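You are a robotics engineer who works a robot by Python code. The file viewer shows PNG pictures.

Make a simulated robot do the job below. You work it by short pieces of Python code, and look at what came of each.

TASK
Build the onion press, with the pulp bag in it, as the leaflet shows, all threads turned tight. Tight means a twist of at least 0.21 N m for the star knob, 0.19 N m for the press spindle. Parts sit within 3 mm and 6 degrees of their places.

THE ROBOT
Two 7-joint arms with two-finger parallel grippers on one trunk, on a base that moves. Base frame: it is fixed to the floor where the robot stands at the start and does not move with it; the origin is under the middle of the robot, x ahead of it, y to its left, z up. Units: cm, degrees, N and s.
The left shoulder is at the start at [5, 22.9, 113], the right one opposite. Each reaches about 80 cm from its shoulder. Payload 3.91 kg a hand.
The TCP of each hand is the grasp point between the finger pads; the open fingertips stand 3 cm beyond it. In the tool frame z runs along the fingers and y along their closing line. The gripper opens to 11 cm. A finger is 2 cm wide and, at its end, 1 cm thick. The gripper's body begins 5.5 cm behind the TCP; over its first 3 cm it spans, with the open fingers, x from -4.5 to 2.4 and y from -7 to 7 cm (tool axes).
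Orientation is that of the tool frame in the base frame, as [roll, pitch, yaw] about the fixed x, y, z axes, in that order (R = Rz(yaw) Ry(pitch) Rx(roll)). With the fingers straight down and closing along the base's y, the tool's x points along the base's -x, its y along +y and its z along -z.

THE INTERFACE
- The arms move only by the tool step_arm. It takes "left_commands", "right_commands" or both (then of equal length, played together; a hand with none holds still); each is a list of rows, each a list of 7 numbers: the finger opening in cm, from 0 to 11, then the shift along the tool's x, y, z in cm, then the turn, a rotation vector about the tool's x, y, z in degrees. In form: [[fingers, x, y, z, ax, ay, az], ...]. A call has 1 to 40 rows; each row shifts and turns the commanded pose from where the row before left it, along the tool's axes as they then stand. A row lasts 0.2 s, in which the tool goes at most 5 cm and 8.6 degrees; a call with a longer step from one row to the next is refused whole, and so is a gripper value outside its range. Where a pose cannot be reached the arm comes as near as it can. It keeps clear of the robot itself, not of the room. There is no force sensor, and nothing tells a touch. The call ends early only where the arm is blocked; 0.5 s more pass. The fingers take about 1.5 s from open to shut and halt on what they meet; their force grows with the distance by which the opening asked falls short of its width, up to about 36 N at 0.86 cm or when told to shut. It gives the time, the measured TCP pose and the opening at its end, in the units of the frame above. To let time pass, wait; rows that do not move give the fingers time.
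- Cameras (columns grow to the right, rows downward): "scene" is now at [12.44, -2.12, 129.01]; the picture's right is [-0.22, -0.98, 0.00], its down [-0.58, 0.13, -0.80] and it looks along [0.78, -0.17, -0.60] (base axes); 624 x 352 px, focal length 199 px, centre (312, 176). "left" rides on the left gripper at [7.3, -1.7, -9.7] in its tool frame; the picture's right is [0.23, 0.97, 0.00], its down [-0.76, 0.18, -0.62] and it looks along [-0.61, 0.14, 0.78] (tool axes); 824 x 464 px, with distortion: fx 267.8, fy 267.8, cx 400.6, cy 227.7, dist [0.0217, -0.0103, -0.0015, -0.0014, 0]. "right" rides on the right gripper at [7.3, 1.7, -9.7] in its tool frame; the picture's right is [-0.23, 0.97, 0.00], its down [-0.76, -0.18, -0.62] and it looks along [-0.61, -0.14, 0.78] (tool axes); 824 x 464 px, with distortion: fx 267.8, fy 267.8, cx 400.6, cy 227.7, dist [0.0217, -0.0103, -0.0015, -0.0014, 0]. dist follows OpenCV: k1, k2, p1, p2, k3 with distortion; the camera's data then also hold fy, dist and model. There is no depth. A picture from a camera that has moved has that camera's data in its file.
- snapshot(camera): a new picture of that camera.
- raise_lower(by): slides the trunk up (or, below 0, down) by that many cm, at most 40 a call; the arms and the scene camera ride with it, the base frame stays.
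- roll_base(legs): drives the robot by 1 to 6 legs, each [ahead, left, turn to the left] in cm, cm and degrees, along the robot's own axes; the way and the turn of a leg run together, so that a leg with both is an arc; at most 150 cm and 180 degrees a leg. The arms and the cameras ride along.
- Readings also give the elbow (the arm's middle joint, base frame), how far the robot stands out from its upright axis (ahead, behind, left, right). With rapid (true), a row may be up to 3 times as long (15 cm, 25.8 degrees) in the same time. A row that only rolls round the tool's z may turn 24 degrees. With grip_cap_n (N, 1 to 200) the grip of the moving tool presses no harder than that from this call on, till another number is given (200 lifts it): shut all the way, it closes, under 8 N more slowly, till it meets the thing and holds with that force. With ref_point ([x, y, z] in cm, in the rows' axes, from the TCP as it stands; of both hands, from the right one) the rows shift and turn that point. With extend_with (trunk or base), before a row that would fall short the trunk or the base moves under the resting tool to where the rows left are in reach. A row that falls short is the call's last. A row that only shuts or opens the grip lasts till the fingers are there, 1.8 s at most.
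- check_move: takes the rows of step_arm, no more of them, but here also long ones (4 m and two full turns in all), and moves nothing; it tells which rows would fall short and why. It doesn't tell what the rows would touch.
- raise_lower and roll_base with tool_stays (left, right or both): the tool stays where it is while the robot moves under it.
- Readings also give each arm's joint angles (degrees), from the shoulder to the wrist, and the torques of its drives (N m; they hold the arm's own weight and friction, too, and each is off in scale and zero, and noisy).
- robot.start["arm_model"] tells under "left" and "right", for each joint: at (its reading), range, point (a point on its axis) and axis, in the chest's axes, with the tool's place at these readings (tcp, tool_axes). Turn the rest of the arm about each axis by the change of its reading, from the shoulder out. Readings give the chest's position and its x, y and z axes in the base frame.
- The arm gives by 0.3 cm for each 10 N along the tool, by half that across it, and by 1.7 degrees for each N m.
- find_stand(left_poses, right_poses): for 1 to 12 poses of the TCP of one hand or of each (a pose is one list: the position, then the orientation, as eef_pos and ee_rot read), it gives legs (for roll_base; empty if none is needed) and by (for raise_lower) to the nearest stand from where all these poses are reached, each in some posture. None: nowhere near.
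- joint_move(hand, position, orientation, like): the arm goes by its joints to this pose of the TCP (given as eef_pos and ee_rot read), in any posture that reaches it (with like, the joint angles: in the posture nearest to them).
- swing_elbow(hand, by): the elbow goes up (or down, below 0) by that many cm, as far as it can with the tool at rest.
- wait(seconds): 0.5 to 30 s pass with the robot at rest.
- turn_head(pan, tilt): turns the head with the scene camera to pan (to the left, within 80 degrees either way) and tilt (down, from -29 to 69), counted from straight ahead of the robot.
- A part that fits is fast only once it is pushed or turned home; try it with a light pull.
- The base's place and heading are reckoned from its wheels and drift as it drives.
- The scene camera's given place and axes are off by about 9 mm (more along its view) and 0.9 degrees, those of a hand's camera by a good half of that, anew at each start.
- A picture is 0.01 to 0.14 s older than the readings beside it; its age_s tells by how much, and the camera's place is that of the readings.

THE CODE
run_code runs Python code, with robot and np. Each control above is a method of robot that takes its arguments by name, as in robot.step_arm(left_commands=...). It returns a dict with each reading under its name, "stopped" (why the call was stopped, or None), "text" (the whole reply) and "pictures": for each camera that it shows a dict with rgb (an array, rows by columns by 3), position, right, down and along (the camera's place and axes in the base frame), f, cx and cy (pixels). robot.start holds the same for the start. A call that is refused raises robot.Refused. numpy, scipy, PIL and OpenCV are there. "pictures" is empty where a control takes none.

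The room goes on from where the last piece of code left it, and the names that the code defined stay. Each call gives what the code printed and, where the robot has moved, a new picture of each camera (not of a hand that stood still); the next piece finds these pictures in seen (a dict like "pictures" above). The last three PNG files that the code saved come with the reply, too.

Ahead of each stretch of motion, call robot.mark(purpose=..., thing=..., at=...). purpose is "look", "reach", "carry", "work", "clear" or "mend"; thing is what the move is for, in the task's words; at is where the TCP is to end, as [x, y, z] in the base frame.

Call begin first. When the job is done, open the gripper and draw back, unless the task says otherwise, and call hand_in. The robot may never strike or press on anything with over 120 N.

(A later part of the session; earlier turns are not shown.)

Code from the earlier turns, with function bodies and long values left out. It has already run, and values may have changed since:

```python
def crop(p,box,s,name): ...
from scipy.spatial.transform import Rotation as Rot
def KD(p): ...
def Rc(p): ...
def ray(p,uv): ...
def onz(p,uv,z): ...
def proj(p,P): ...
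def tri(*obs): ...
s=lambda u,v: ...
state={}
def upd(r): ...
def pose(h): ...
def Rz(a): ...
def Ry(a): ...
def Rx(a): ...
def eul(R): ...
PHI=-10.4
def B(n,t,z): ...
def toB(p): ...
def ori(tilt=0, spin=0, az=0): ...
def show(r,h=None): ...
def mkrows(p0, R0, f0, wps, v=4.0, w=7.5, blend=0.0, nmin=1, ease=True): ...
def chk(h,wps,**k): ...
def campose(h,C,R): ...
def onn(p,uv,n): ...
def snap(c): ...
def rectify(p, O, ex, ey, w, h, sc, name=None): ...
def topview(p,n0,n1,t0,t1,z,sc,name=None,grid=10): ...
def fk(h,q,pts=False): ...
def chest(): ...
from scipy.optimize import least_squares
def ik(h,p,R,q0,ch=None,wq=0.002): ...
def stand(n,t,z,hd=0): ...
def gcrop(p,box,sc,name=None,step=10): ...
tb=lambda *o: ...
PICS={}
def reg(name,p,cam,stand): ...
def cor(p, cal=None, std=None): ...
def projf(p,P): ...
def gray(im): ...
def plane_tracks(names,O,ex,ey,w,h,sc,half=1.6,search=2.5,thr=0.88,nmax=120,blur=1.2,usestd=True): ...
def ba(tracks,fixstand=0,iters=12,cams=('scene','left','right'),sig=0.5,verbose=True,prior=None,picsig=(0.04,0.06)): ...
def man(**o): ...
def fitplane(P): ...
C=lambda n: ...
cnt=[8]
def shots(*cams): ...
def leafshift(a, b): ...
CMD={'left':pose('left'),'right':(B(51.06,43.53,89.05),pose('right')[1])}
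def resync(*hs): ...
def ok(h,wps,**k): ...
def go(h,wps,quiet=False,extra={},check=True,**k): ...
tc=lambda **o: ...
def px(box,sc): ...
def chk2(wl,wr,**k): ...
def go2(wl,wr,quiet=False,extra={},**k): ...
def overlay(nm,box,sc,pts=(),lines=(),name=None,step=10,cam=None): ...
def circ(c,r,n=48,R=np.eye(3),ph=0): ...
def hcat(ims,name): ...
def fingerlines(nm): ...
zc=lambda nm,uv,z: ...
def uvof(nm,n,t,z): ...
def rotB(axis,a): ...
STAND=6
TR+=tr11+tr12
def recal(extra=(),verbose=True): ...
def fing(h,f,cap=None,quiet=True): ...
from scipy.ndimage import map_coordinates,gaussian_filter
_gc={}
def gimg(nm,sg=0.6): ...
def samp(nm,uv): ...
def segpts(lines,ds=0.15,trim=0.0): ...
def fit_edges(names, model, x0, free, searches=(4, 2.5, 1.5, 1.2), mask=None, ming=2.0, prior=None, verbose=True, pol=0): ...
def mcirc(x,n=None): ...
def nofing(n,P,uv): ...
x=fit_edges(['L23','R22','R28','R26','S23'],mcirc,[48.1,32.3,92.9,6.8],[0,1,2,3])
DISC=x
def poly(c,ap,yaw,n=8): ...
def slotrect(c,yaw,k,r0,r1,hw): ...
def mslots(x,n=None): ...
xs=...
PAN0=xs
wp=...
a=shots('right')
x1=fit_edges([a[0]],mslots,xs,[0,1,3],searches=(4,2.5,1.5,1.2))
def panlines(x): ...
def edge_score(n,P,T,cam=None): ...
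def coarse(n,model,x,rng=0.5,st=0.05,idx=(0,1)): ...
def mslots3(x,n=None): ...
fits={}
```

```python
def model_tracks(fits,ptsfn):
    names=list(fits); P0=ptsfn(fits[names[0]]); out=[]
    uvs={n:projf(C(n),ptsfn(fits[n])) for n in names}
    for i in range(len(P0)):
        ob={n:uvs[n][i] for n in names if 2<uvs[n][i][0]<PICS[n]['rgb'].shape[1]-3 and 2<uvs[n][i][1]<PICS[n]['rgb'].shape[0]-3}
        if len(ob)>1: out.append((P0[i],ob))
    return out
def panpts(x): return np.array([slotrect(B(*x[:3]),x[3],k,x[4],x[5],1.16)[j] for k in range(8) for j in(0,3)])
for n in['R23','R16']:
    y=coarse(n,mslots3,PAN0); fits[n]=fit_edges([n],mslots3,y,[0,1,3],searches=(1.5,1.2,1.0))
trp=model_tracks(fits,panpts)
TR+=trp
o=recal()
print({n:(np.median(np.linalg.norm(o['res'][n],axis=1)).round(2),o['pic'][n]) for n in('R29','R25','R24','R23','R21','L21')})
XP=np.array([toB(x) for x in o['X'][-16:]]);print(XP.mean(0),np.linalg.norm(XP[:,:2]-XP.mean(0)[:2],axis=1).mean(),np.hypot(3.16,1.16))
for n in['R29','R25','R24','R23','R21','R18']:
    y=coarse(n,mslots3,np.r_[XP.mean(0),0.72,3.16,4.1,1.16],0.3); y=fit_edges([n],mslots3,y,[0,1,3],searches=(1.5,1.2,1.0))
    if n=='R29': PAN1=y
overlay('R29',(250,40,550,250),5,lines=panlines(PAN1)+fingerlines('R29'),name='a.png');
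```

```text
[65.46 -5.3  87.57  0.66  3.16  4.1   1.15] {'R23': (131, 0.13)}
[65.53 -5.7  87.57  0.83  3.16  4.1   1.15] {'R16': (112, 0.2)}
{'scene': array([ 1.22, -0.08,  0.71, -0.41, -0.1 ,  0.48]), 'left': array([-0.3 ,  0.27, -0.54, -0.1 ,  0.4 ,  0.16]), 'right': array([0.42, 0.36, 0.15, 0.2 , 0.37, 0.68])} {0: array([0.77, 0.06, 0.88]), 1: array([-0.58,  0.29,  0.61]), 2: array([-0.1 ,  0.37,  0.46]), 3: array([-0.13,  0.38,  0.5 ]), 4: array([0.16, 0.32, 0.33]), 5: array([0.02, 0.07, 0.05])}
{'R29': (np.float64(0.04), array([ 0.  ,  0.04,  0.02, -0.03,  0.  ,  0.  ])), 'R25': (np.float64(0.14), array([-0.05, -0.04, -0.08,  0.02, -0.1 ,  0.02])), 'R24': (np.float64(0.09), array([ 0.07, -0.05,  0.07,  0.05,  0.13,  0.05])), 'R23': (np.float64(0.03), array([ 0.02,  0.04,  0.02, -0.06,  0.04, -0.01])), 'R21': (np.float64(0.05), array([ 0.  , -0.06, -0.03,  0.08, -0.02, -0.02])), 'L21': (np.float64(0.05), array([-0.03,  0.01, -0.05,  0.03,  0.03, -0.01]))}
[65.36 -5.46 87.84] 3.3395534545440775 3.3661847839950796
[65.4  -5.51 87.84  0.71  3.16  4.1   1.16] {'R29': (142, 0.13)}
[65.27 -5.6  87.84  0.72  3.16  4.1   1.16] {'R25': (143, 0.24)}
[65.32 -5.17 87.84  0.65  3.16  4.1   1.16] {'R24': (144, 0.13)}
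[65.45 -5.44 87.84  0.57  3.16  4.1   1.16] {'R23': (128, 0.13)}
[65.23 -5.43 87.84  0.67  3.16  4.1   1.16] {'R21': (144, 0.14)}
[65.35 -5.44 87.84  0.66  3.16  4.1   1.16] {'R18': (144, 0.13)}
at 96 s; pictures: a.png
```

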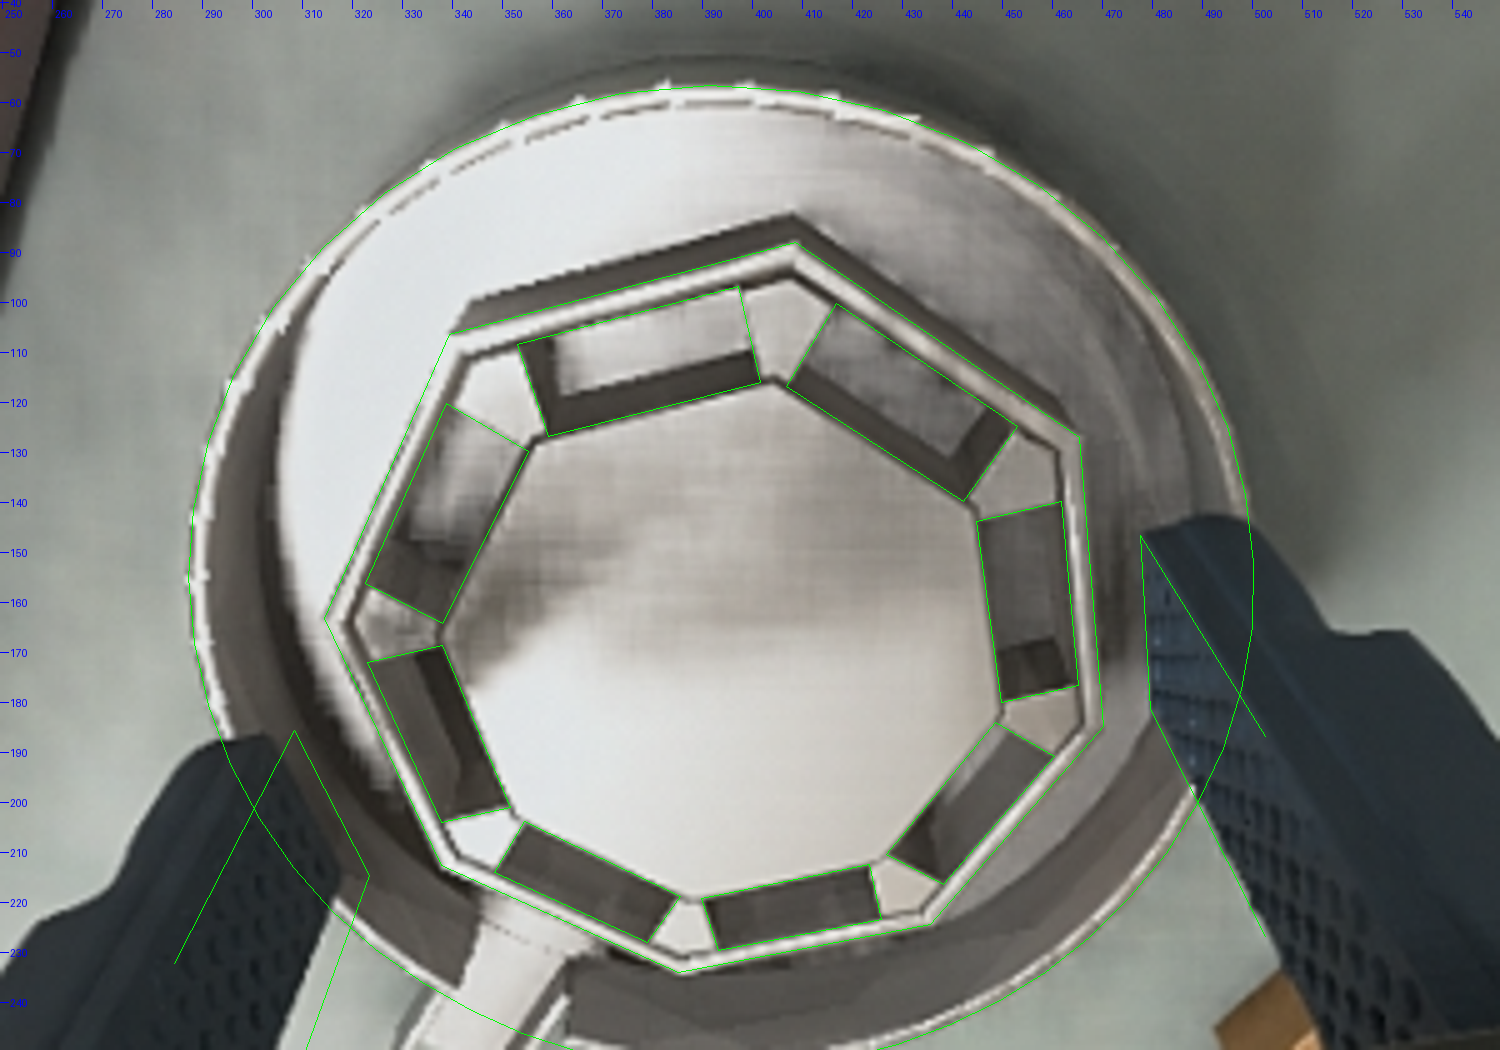

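```python
PP0=B(65.25,-5.53,89.8);Rp=ori(0,135.7)
r=go('right',[(PP0+B(0,0,1.9),Rp,9.2),(PP0,Rp,9.2)],v=1.0)
a=shots('right')
y=coarse(a[0],mslots3,PAN1,0.3); y=fit_edges([a[0]],mslots3,y,[0,1,3],searches=(1.5,1.2,1.0))
if abs(pose('right')[0][2]-89.8)<0.2:
    r=fing('right',0,cap=25)
    a=shots('right'); show(r,'right')
    y=coarse(a[0],mslots3,PAN1,0.3); y=fit_edges([a[0]],mslots3,y,[0,1,3],searches=(1.5,1.2,1.0))
    p_,R_=pose('right'); PANIN=R_.T@(B(*y[:3])-p_); print('pan in tool',PANIN)
overlay(a[0],(230,40,570,280),4.5,lines=panlines(y)+fingerlines(a[0]),name='a.png');
```

```text
t 97.4 stopped None
right pos [63.26, -17.36, 89.82] B [65.35 -5.66 89.82] rot [-179.9, 0.2, -54.6] gap 9.1 q [97.7, 31.9, -118.9, 77.0, -77.0, 67.6, 85.7] tau [13.26, -0.07, 4.57, -1.38, -0.13, -0.05, -0.1] elbowB [ 43.25 -22.9  119.88]
  err B [ 0.1  -0.13  0.02] [ 0.1 -0.2 -0.1]
shots ['R30']
[65.31 -5.5  87.84  0.66  3.16  4.1   1.16] {'R30': (132, 0.13)}
gap 8.64 t 98.5 None
shots ['R31']
t 98.5 stopped None
right pos [63.27, -17.37, 89.82] B [65.37 -5.66 89.82] rot [-179.9, 0.2, -54.6] gap 8.64 q [97.7, 31.8, -118.9, 77.0, -77.0, 67.7, 85.7] tau [14.17, -0.52, 4.53, -0.64, -0.2, -0.14, 0.02] elbowB [ 43.16 -22.75 119.78]
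[65.3  -5.51 87.84  0.65  3.16  4.1   1.16] {'R31': (130, 0.24)}
pan in tool [-0.15 -0.06  1.98]
at 99 s; pictures: scene, right, a.png
```

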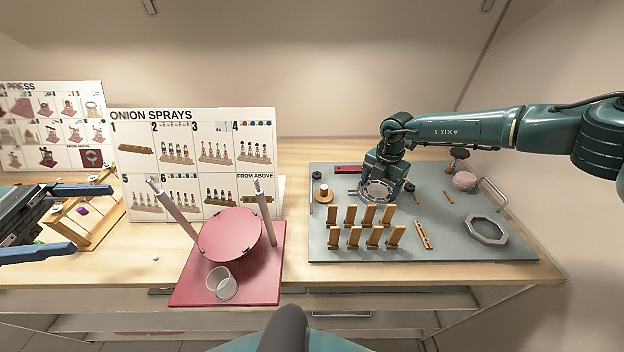

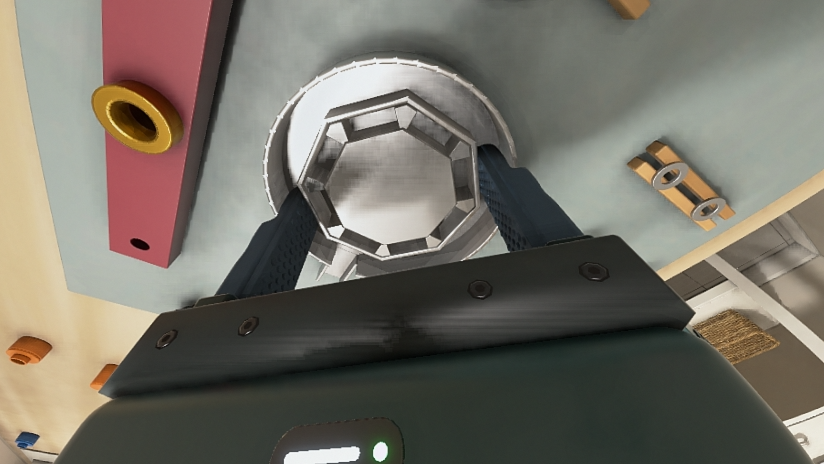

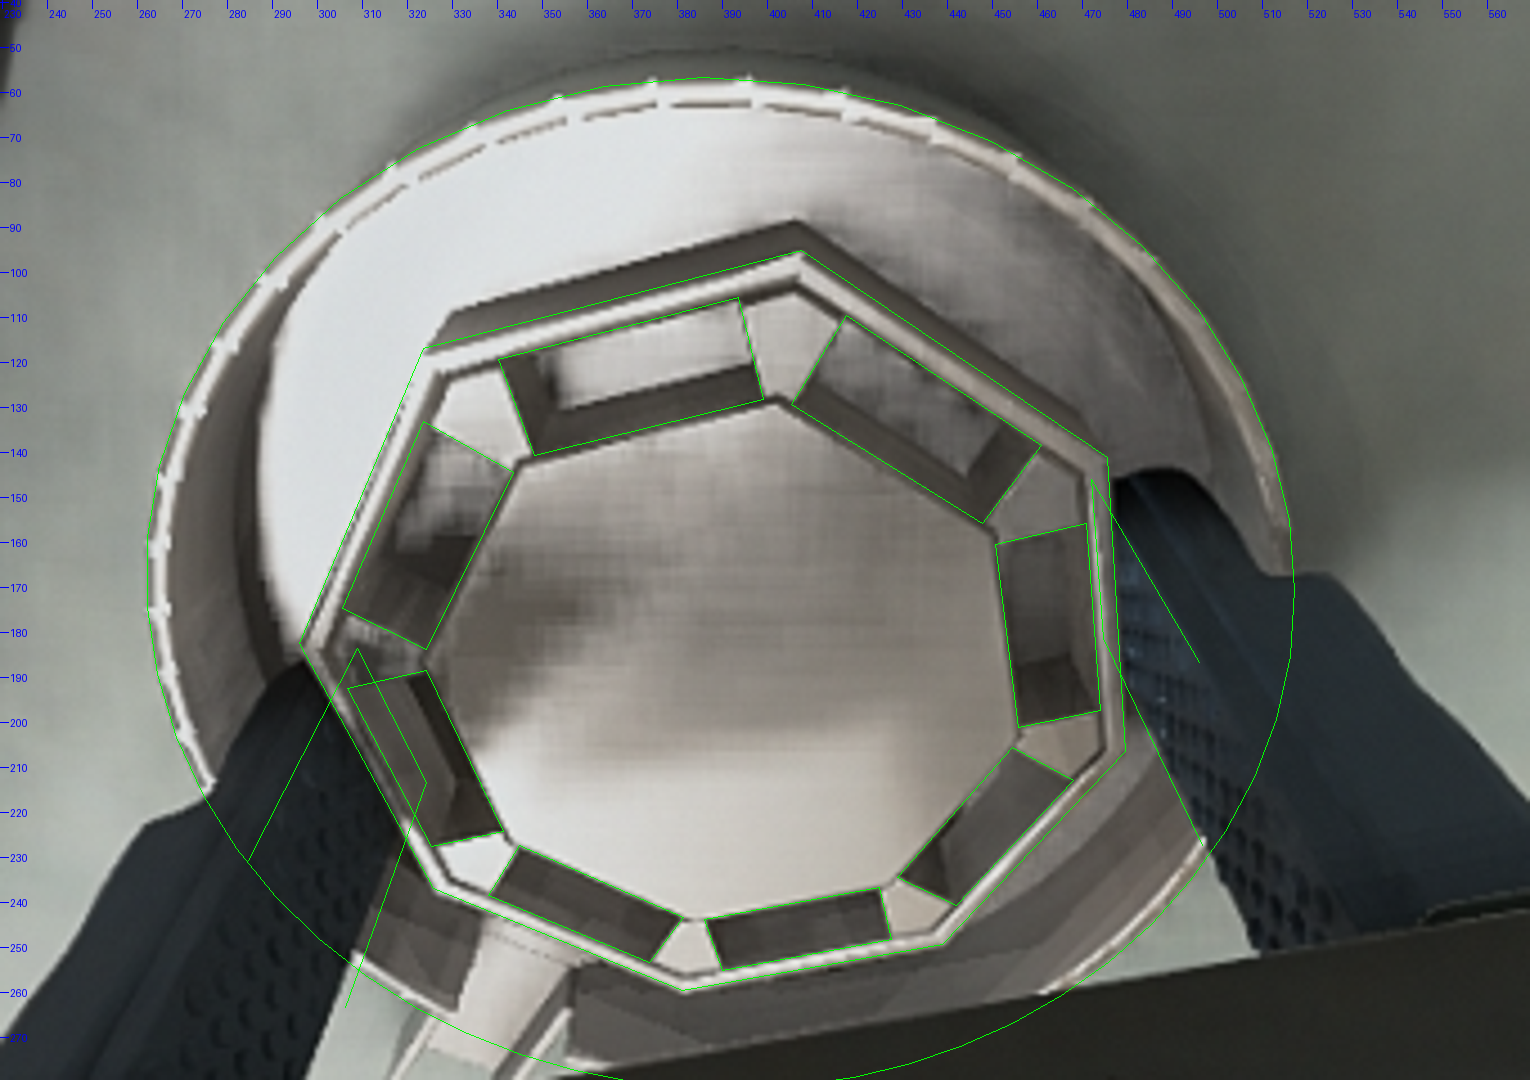

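```python
FY=0.9
Rq=ori(0,135.7+90+FY-0.66)
Tq=B(48.0,32.38,0)-Rq@PANIN;Tq[2]=98.3
robot.mark(purpose="carry",thing="pan",at=list(Tq-[0,0,1.3]))
wp=[(PP0+B(0,0,7),Rp,0),(B(60,3,110),ori(0,160),0),(B(53,15,116),ori(0,195),0),(B(48.5,28,116),ori(0,220),0),(Tq+B(0,0,13),Rq,0),(Tq,Rq,0)]
r=go('right',wp,blend=2,v=3.5)
a=shots('right','left','scene')
p_,R_=pose('right'); pc=toB(p_+R_@PANIN); print(pc)
y=coarse(a[0],mslots3,np.r_[pc,90+FY,3.16,4.1,1.16],0.3); y=fit_edges([a[0]],mslots3,y,[0,1,3],searches=(1.5,1.2,1.0))
dl=[circ(B(*DISC[:3]),6.75)]
overlay(a[0],(200,10,600,290),4,lines=panlines(y)+dl,name='a.png');
overlay(a[1],(320,100,480,220),9,lines=[circ(B(y[0],y[1],y[2]+.6),6.0),circ(B(y[0],y[1],y[2]-1.8),6.0)]+dl,name='b.png');
```

```text
t 104.2 stopped None
right pos [53.33, 23.05, 98.36] B [48.29 32.3  98.36] rot [179.9, 0.2, 35.6] gap 8.64 q [102.3, -16.9, -102.8, 71.7, -73.4, 78.7, 40.3] tau [12.93, 3.17, 5.81, -1.38, -0.04, -0.06, -0.04] elbowB [ 44.34   2.96 122.76]
  err B [ 0.15 -0.14  0.06] [-0.1  -0.2  -0.06]
shots ['R32', 'L32', 'S32']
[48.15 32.23 96.38]
[48.34 32.28 96.38 90.82  3.16  4.1   1.16] {'R32': (143, 0.22)}
at 104 s; pictures: scene, right, a.png, b.png
```

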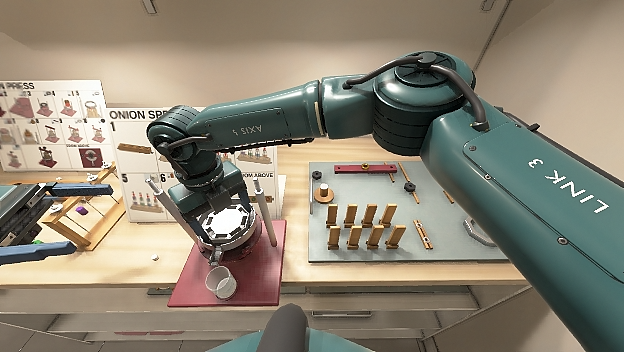

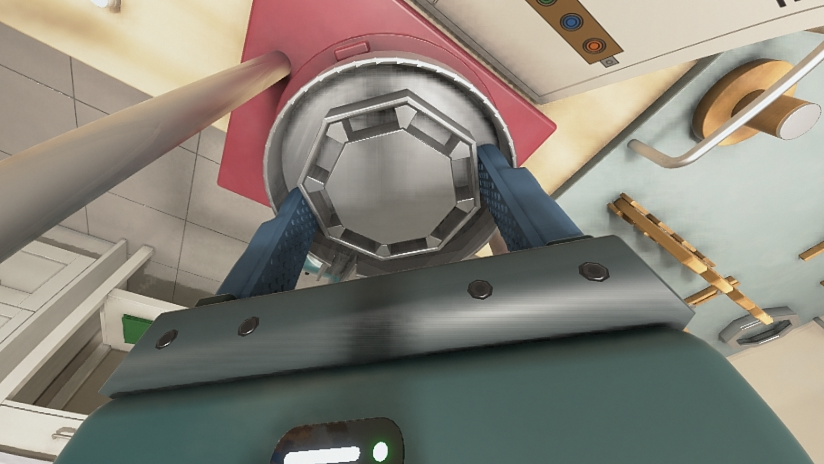

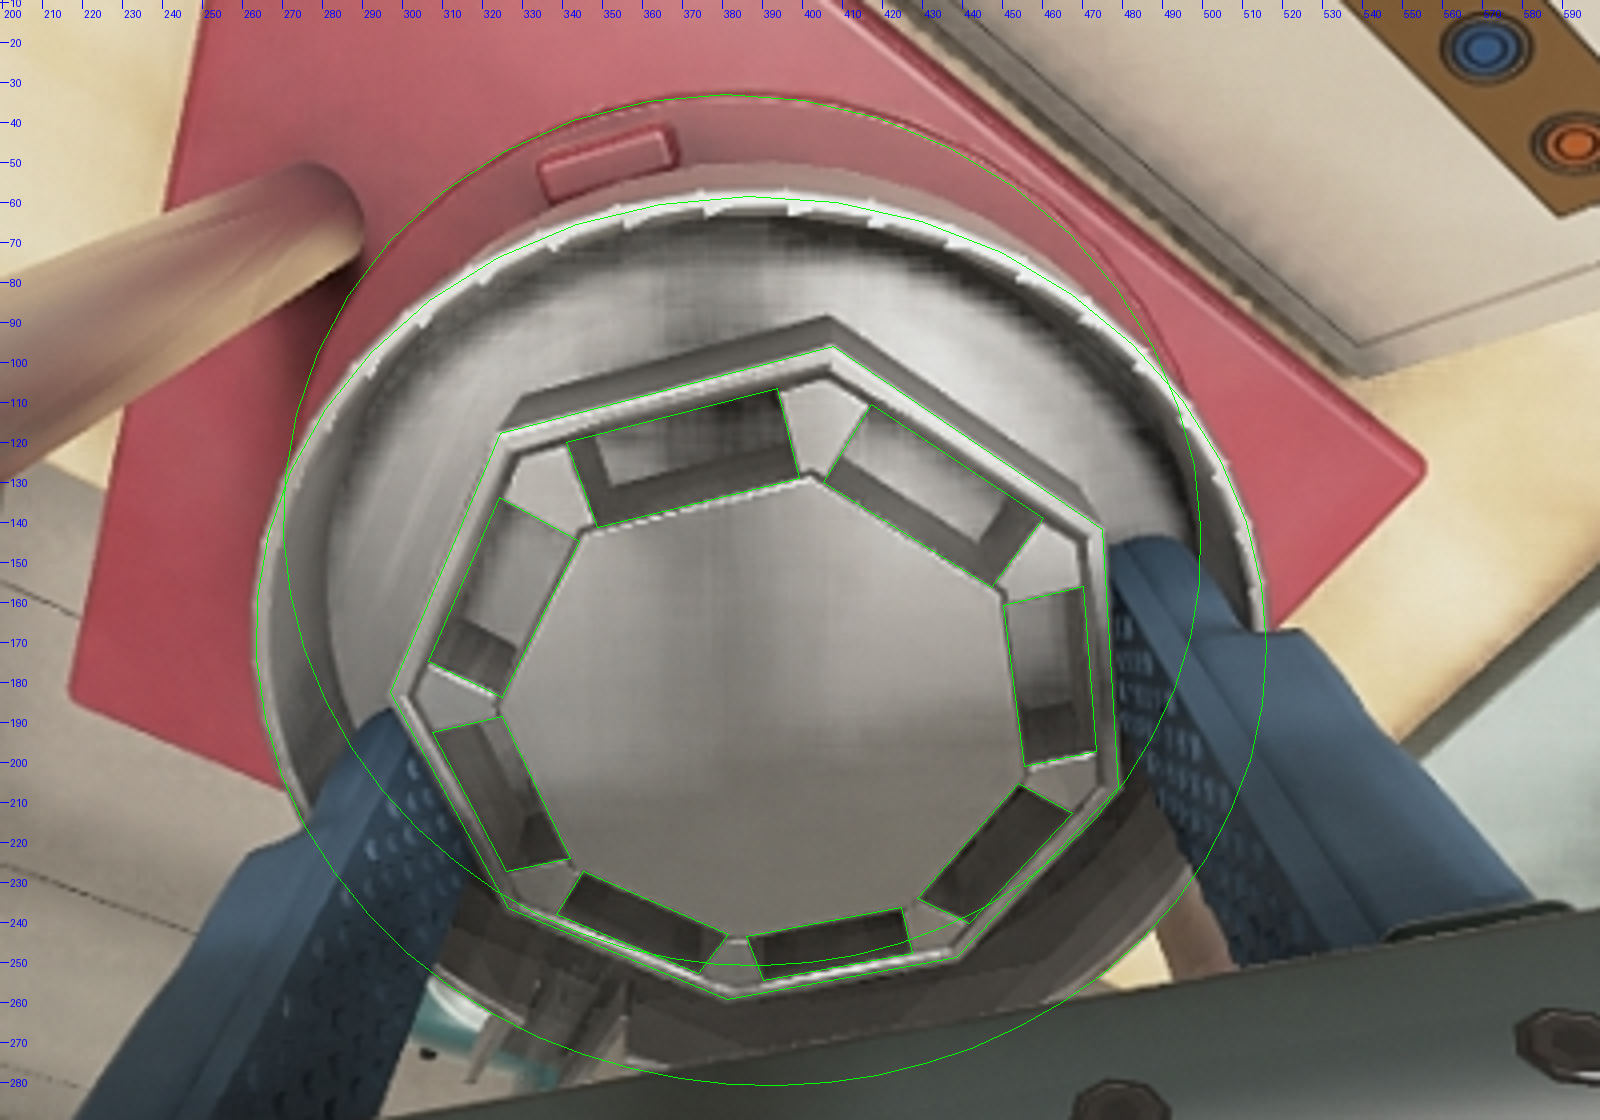

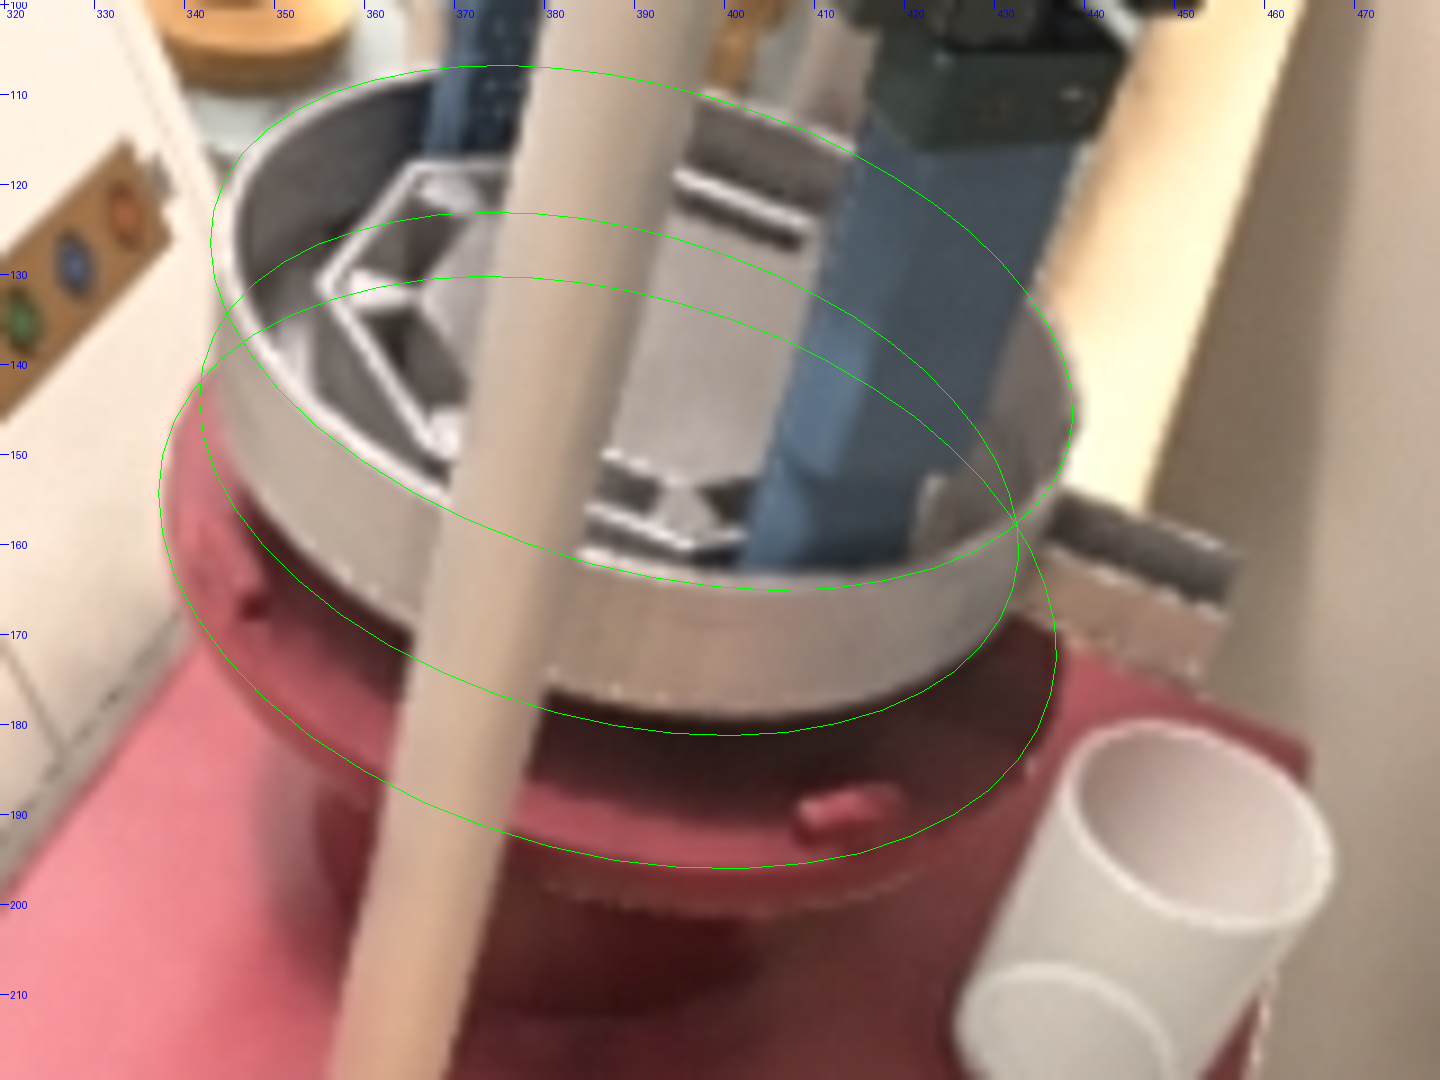

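```python
for n,q in PICS.items():
    if 'tcp' in q and n[0]=='R':
        p_,R_=q['tcp']; print(n,R_.T@(np.array(q['position'])-p_),Rot.from_matrix((PICS['R8']['tcp'][1].T@Rc(PICS['R8'])).T@R_.T@Rc(q)).as_rotvec(degrees=True),q.get('age_s'))
for n in('L23','L26','L27','L28','L32'): print(n,PICS[n]['position'],PICS[n]['along'])
```

```text
R8 [ 7.29  1.82 -9.72] [ 0. -0.  0.] 0.028
R9 [ 7.26  1.66 -9.58] [ 0.1  -0.02  0.03] 0.049
R10 [ 7.21  1.59 -9.84] [ 0.11  0.08 -0.16] 0.038
R11 [ 7.34  1.66 -9.56] [ 0.02 -0.   -0.07] 0.031
R12 [ 7.39  1.75 -9.68] [ 0.11 -0.01 -0.  ] 0.033
R13 [ 7.31  1.67 -9.65] [-0.01  0.08 -0.05] 0.024
R14 [ 7.31  1.69 -9.86] [-0.06  0.09  0.1 ] 0.027
R15 [ 7.24  1.7  -9.83] [-0.04  0.05  0.1 ] 0.017
R16 [ 7.24  1.72 -9.65] [0.04 0.13 0.06] 0.027
R17 [ 7.38  1.57 -9.65] [0.   0.16 0.04] 0.017
R18 [ 7.31  1.66 -9.61] [0.11 0.01 0.06] 0.03
R19 [ 7.35  1.62 -9.71] [ 0.02 -0.02  0.04] 0.033
R20 [ 7.16  1.74 -9.45] [0.11 0.06 0.12] 0.021
R21 [ 7.19  1.58 -9.63] [0.05 0.06 0.12] 0.032
R22 [ 7.27  1.61 -9.8 ] [ 0.04 -0.1  -0.09] 0.017
R23 [ 7.48  1.73 -9.78] [ 0.05 -0.02  0.08] 0.021
R24 [ 7.45  1.58 -9.81] [-0.12  0.17  0.06] 0.046
R25 [ 7.27  1.77 -9.61] [-0.01  0.12  0.01] 0.039
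R26 [ 7.28  1.66 -9.63] [-0.1  -0.09 -0.03] 0.038
R27 [ 7.34  1.85 -9.77] [-0.04  0.03  0.01] 0.043
R28 [ 7.28  1.51 -9.79] [ 0.01  0.02 -0.03] 0.018
R29 [ 7.39  1.52 -9.85] [0.1  0.09 0.16] 0.029
R30 [ 7.21  1.58 -9.7 ] [0.12 0.08 0.17] 0.017
R31 [ 7.21  1.58 -9.69] [0.13 0.09 0.18] 0.021
R32 [ 7.46  1.72 -9.78] [ 0.06 -0.03  0.12] 0.04
L23 [ 52.58  52.66 114.92] [-0.09 -0.65 -0.76]
L26 [ 52.57  52.67 114.92] [-0.09 -0.65 -0.76]
L27 [ 52.58  52.65 114.93] [-0.09 -0.65 -0.76]
L28 [ 52.58  52.66 114.93] [-0.09 -0.65 -0.76]
L32 [ 52.6   52.66 114.91] [-0.09 -0.65 -0.76]
at 104 s; pictures: none, as the robot has not moved
```

```python
MOUNT={}
for h in('left','right'):
    qs=[q for q in PICS.values() if 'tcp' in q and q['cam']==h]
    MOUNT[h]=(np.mean([q['tcp'][1].T@(np.array(q['position'])-q['tcp'][0]) for q in qs],0),Rot.from_matrix([q['tcp'][1].T@Rc(q) for q in qs]).mean().as_matrix())
    print(h,MOUNT[h][0])
MOUNT['left']=(np.array([7.31,-1.68,-9.70]),MOUNT['left'][1]);MOUNT['right']=(np.array([7.31,1.68,-9.70]),MOUNT['right'][1])
def denoise(q):
    if 'tcp' not in q or q.get('dn'): return
    p_,R_=q['tcp'];mp,mR=MOUNT[q['cam']]
    R=Rot.from_matrix([Rc(q),R_@mR]).mean().as_matrix(); pos=(np.array(q['position'])+p_+R_@mp)/2
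    q['position']=pos;q['right'],q['down'],q['along']=R.T;q['tcp']=(pos-R@mR.T@mp,R@mR.T);q['dn']=True
for q in PICS.values(): denoise(q)
def shots(*cams):
    k=cnt[0];cnt[0]+=1;out=[]
    for c in cams:
        nm=c[0].upper()+str(k); q=reg(nm,snap(c),c,STAND)
        if c!='scene': q['tcp']=pose(c); q['gap']=state[c+'_finger_gap']; denoise(q)
        out.append(nm)
    print('shots',out); return out
f2={n:fit_edges([n],mslots3,coarse(n,mslots3,PAN1,0.3),[0,1,2,3],searches=(1.5,1.2,1.0)) for n in('R29','R30','R25','R24','R23','R21','R18','L21')}
TR=[t for t in TR if not any(t is u for u in trp)]
f3={n:fit_edges([n],mslots3,coarse(n,mslots3,PAN1,0.4),[0,1,2,3],searches=(1.5,1.2,1.0),verbose=False) for n in('R19','R17','L18','L17','R11')}
trp=model_tracks({**f2,**f3},panpts);TR+=trp
o=recal()
XP=np.array([toB(x) for x in o['X'][-16:]]);print(XP.mean(0),np.linalg.norm(XP[:,:2]-XP.mean(0)[:2],axis=1).mean()/np.hypot(3.16,1.16))
def dmask(n,P,uv):
    if n=='R32': return (uv[:,1]<95)&(uv[:,0]>290)
    return np.ones(len(P),bool)
DISC=fit_edges(['L23','R22','R28','R26','R27','R32','S23'],mcirc,DISC,[0,1,2,3],mask=dmask)
dR=fit_edges(['R32'],mcirc,DISC,[0,1],mask=dmask);dL=fit_edges(['L23'],mcirc,DISC,[0,1])
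y=fit_edges(['R32'],mslots3,coarse('R32',mslots3,y,0.3),[0,1,2,3],searches=(1.5,1.2,1.0))
yl=fit_edges(['L32'],mcirc,[y[0],y[1],y[2]+.6,5.97],[0,1],searches=(2,1.5,1.2))
print('offset R',y[:2]-dR[:2],'L',yl[:2]-dL[:2])
```

```text
left [ 7.32 -1.76 -9.78]
right [ 7.3   1.66 -9.7 ]
[65.3  -5.49 87.68  0.77  3.16  4.1   1.16] {'R29': (142, 0.15)}
[65.28 -5.51 87.76  0.73  3.16  4.1   1.16] {'R30': (141, 0.23)}
[65.16 -5.26 87.69  0.68  3.16  4.1   1.16] {'R25': (144, 0.15)}
[65.29 -5.2  87.78  0.65  3.16  4.1   1.16] {'R24': (144, 0.14)}
[65.37 -5.31 87.52  0.65  3.16  4.1   1.16] {'R23': (131, 0.14)}
[65.48 -5.75 87.58  0.73  3.16  4.1   1.16] {'R21': (144, 0.13)}
[65.5  -5.72 87.55  0.7   3.16  4.1   1.16] {'R18': (144, 0.13)}
[65.56 -5.78 87.62  0.71  3.16  4.1   1.16] {'L21': (144, 0.13)}
{'scene': array([ 1.23, -0.07,  0.72, -0.41, -0.09,  0.49]), 'left': array([-0.31,  0.28, -0.55, -0.11,  0.38,  0.17]), 'right': array([0.42, 0.37, 0.18, 0.22, 0.36, 0.68])} {0: array([0.76, 0.01, 0.9 ]), 1: array([-0.64,  0.17,  0.64]), 2: array([-0.13,  0.29,  0.48]), 3: array([-0.16,  0.3 ,  0.54]), 4: array([0.06, 0.19, 0.38]), 5: array([-0.01,  0.02,  0.06])}
[65.33 -5.5  87.86] 0.9893736324658957
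[47.95 32.31 93.12  6.8 ] {'L23': (82, 0.41), 'R22': (81, 0.55), 'R28': (37, 0.42), 'R26': (31, 0.22), 'R27': (27, 0.4), 'R32': (25, 0.29), 'S23': (87, 0.45)}
[47.97 32.29 93.12  6.8 ] {'R32': (24, 0.23)}
[47.99 32.29 93.12  6.8 ] {'L23': (80, 0.31)}
[48.26 32.22 96.34 90.87  3.16  4.1   1.16] {'R32': (143, 0.23)}
[48.16 31.98 96.94  5.97] {'L32': (72, 0.36)}
offset R [ 0.29 -0.06] L [ 0.18 -0.3 ]
at 104 s; pictures: none, as the robot has not moved
```

```python
SL=[3.125,4.06,1.15]
p0=CMD['right'][0]
r=go('right',[(p0+B(-0.27,0.06,-0.5),Rq,0),(p0+B(-0.27,0.06,-1.55),Rq,0)],v=0.4)
a=shots('right','left')
y=fit_edges([a[0]],mslots3,coarse(a[0],mslots3,[48,32.3,95,90.9]+SL,0.3),[0,1,2,3],searches=(1.5,1.2,1.0))
overlay(a[1],(320,100,480,220),9,name='b.png');
```

```text
t 105.6 stopped None
right pos [52.93, 23.25, 96.71] B [47.86 32.42 96.71] rot [179.8, 0.1, 35.6] gap 8.64 q [101.0, -17.3, -104.1, 72.2, -74.4, 77.3, 41.0] tau [11.28, 2.38, 5.01, -1.7, -0.17, -0.26, -0.02] elbowB [ 44.58   3.25 121.92]
  err B [-0.01 -0.08 -0.04] [-0.2  -0.1  -0.06]
shots ['R33', 'L33']
[47.94 32.35 94.81 90.82  3.12  4.06  1.15] {'R33': (143, 0.21)}
at 106 s; pictures: scene, right, b.png
```

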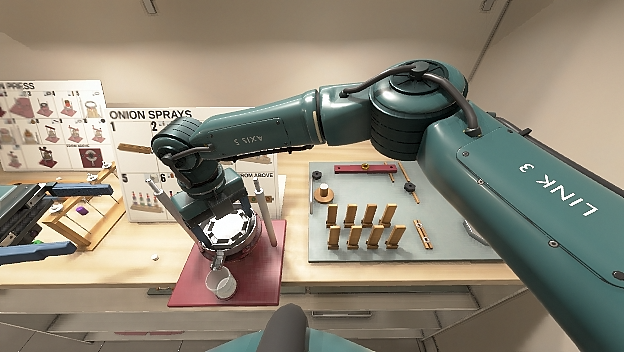

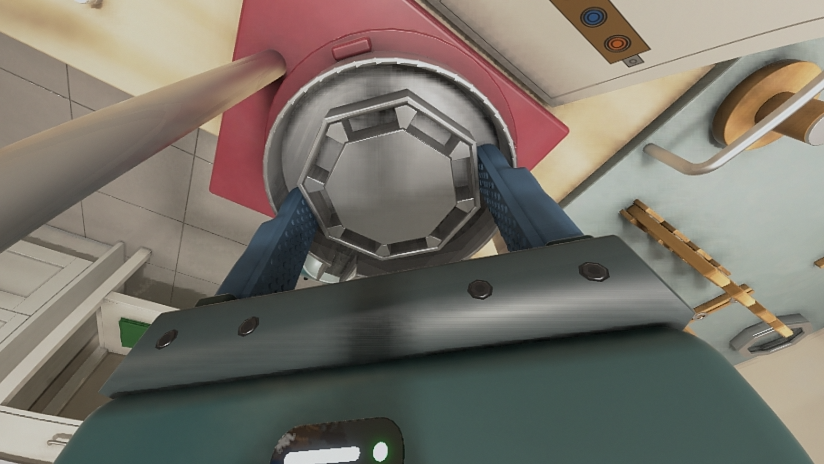

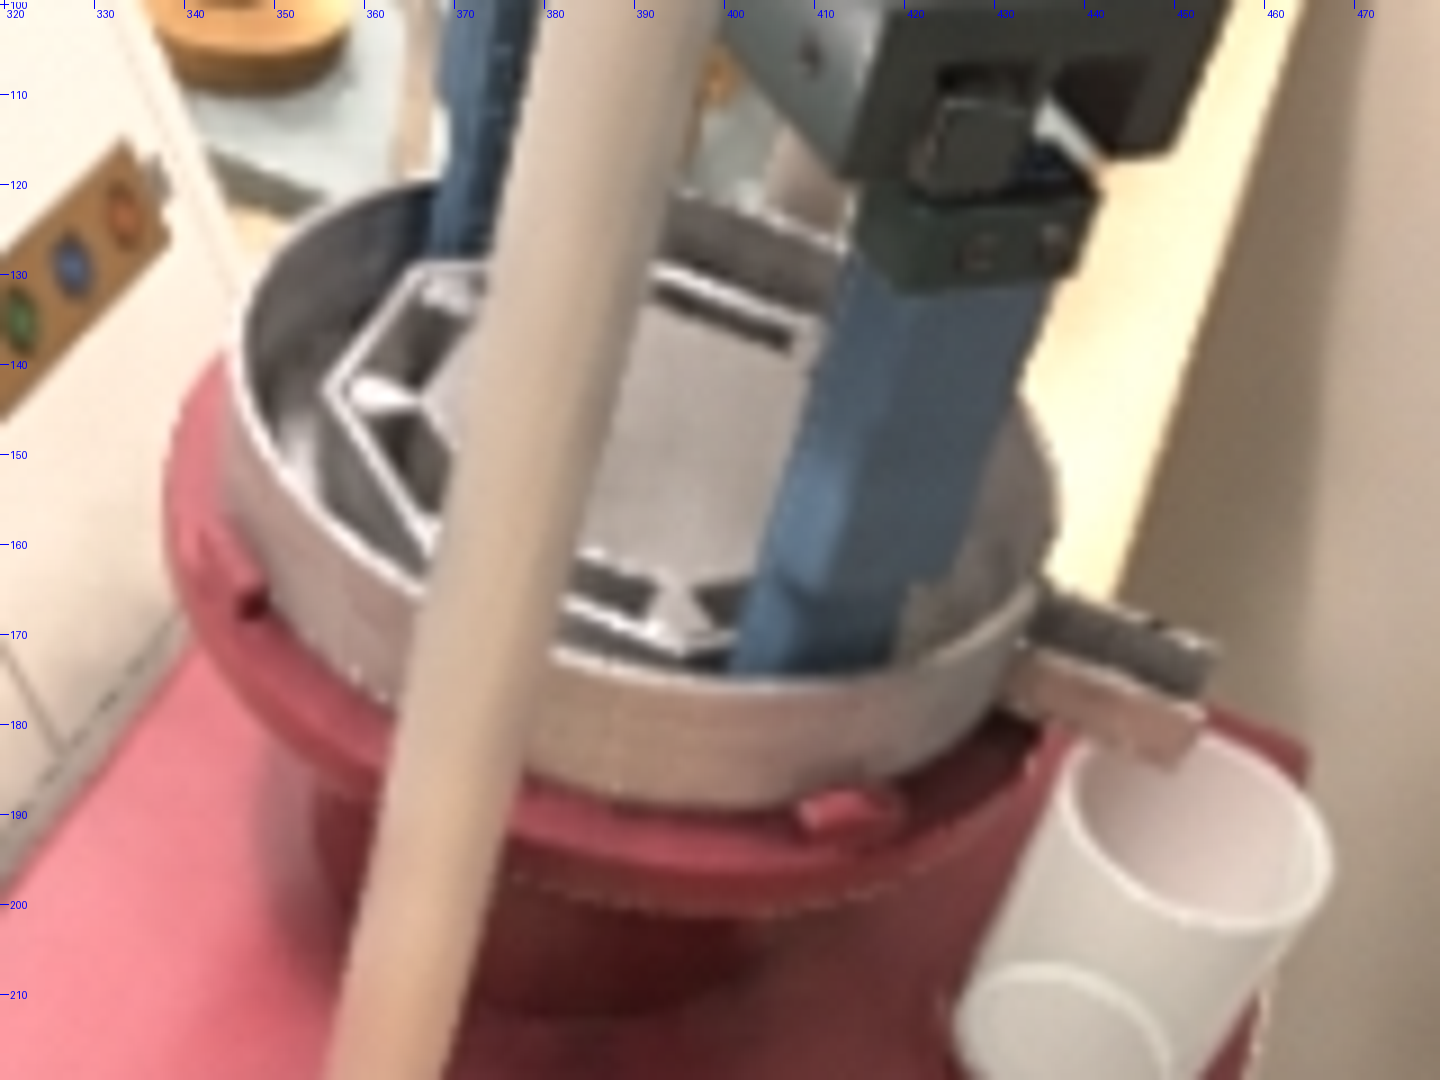

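```python
p0=CMD['right'][0]
r=go('right',[(p0+B(0,0,-0.22),Rq,0)],v=0.4)
robot.mark(purpose="clear",thing="pan",at=list(p0+B(0,0,12)))
r=fing('right',9.15)
r=go('right',[(p0+B(0,0,2.5),Rq,9.15),(p0+B(0,0,9.5),Rq,7)],v=3)
a=shots('right','left','scene')
y=fit_edges([a[0]],mslots3,coarse(a[0],mslots3,[48,32.3,94.85,90.9]+SL,0.3),[0,1,2,3],searches=(1.5,1.2,1.0))
PAN2=y
y=fit_edges([a[1]],mslots3,coarse(a[1],mslots3,y,0.3),[0,1,3],searches=(1.5,1.2,1.0))
fit_edges([a[0]],mcirc,DISC,[0,1],mask=lambda n,P,uv:uv[:,1]<90)
hcat([overlay(a[0],(290,10,490,190),4,lines=panlines(PAN2)),overlay(a[1],(330,110,470,210),6,lines=panlines(PAN2))],'a.png')
```

```text
t 106.0 stopped None
right pos [52.91, 23.25, 96.67] B [47.84 32.42 96.67] rot [179.5, -0.3, 35.6] gap 8.64 q [101.1, -17.3, -104.3, 72.4, -74.8, 77.0, 41.4] tau [10.71, 1.97, 3.8, -1.25, -0.1, -0.33, 0.01] elbowB [ 44.58   3.25 121.92]
  err B [-0.03 -0.08  0.14] [-0.5   0.3  -0.06]
gap 9.13 t 106.8 None
t 108.4 stopped None
right pos [52.99, 23.28, 106.28] B [ 47.92  32.46 106.28] rot [-179.9, -0.1, 35.5] gap 7.17 q [109.5, -15.9, -95.8, 70.2, -68.7, 86.1, 39.1] tau [10.95, 3.27, 4.54, -1.95, -0.09, -0.04, -0.01] elbowB [ 43.63   2.84 126.44]
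  err B [ 0.04 -0.04  0.03] [0.1  0.1  0.04]
shots ['R34', 'L34', 'S34']
[47.82 32.5  94.85 91.52  3.12  4.06  1.15] {'R34': (135, 0.34)}
[48.03 32.17 94.85 90.68  3.12  4.06  1.15] {'L34': (103, 0.34)}
[47.84 32.41 93.12  6.8 ] {'R34': (35, 0.24)}
at 108 s; pictures: scene, right, a.png
```

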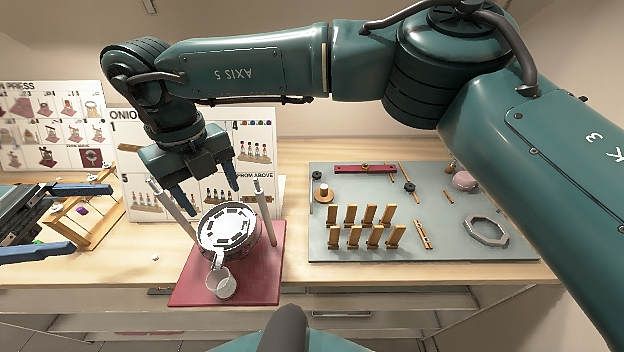

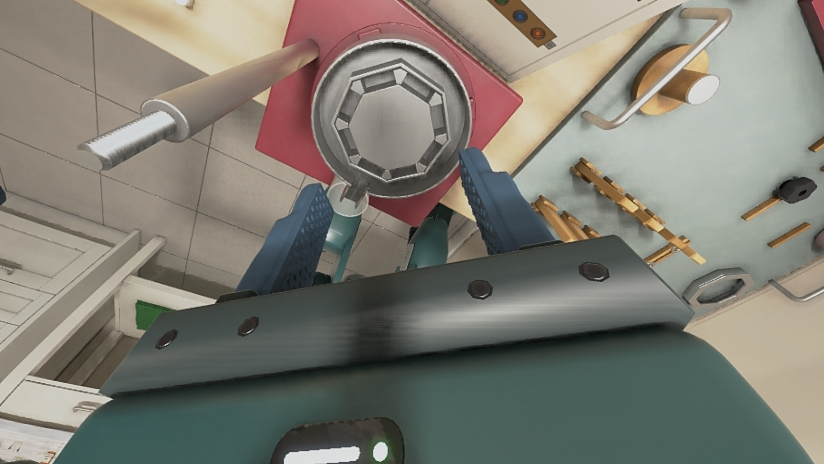

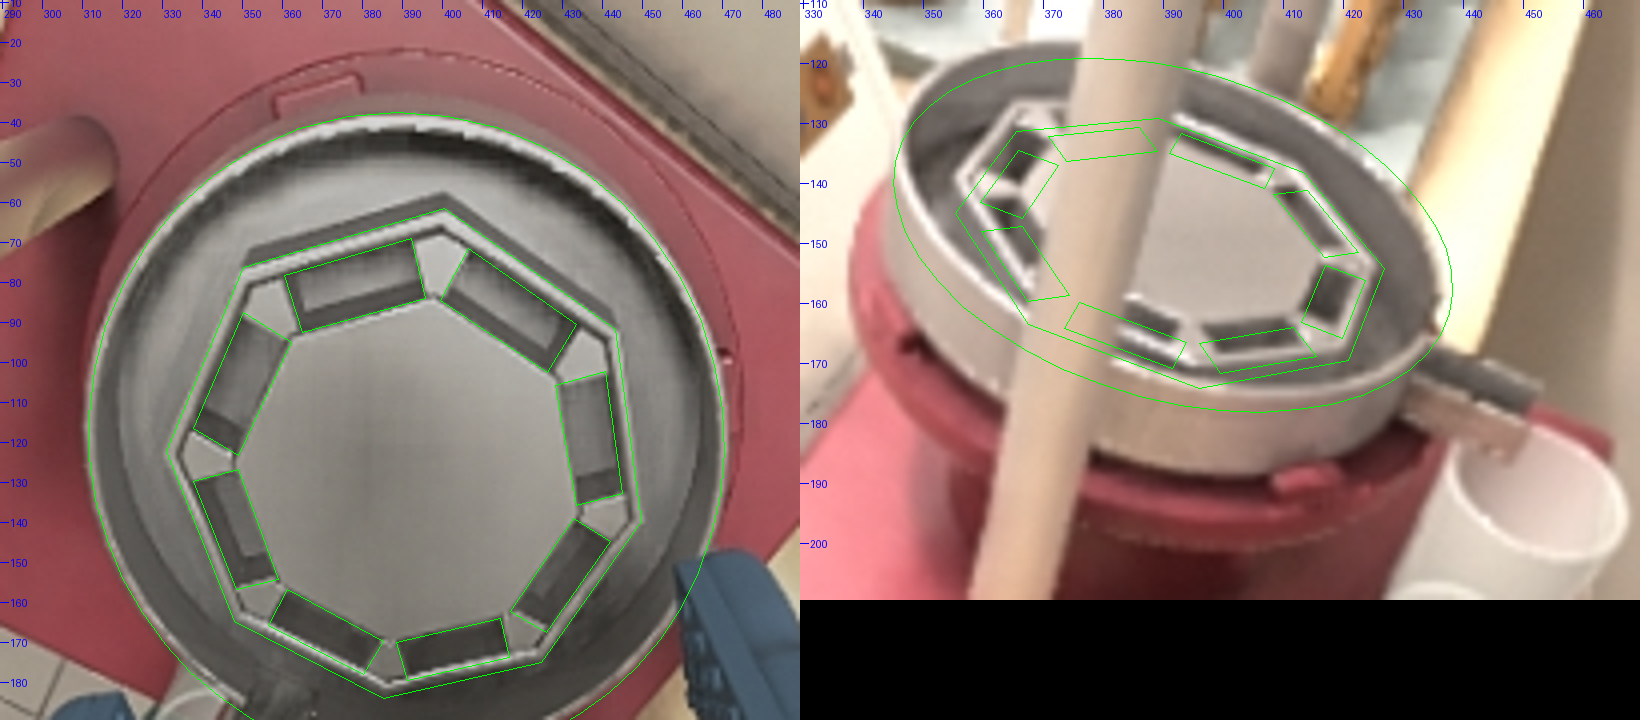

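```python
hcat([gcrop(PICS['L33'],(330,110,470,210),5.7),gcrop(PICS['L34'],(330,110,470,210),5.7)],'a.png')
def Rt(x): return Rot.from_rotvec(B(np.radians(x[7]),np.radians(x[8]),0)).as_matrix()
def mslotsT(x,n=None):
    P,T=mslots3(x); c=B(*x[:3]); R=Rt(x); return (P-c)@R.T+c,T@R.T
best=None
for zz,tn,tt in[(94.85,0,0),(95.1,0,-2),(95.1,1.5,-1.5),(95.1,-1.5,-1.5),(95.2,0,-3.5)]:
    y=coarse('R34',mslotsT,[48,32.3,zz,90.9]+SL+[tn,tt],0.3)
    y=fit_edges(['R34','L34'],mslotsT,y,[0,1,2,3,7,8],searches=(2,1.5,1.2,1.0))
y3=fit_edges(['R33','L33'],mslotsT,[47.94,32.35,94.81,90.9]+SL+[0,0],[0,1,2,3,7,8],searches=(2,1.5,1.2,1.0))
hcat([gcrop(PICS['R34'],(290,10,490,210),4),gcrop(PICS['S34'],(185,190,275,290),8)],'b.png')
```

```text
[47.94 32.56 95.25 91.49  3.12  4.06  1.15  2.51 -4.03] {'R34': (144, 0.19), 'L34': (122, 0.25)}
[47.94 32.56 95.28 91.47  3.12  4.06  1.15  2.51 -4.09] {'R34': (143, 0.14), 'L34': (127, 0.24)}
[47.94 32.56 95.28 91.47  3.12  4.06  1.15  2.51 -4.09] {'R34': (143, 0.14), 'L34': (127, 0.24)}
[47.94 32.56 95.27 91.48  3.12  4.06  1.15  2.51 -4.11] {'R34': (143, 0.24), 'L34': (127, 0.24)}
[47.94 32.56 95.27 91.47  3.12  4.06  1.15  2.5  -4.1 ] {'R34': (143, 0.14), 'L34': (127, 0.24)}
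[48.   32.39 94.92 90.89  3.12  4.06  1.15  0.07 -0.58] {'R33': (139, 0.25), 'L33': (103, 0.34)}
at 108 s; pictures: a.png, b.png
```

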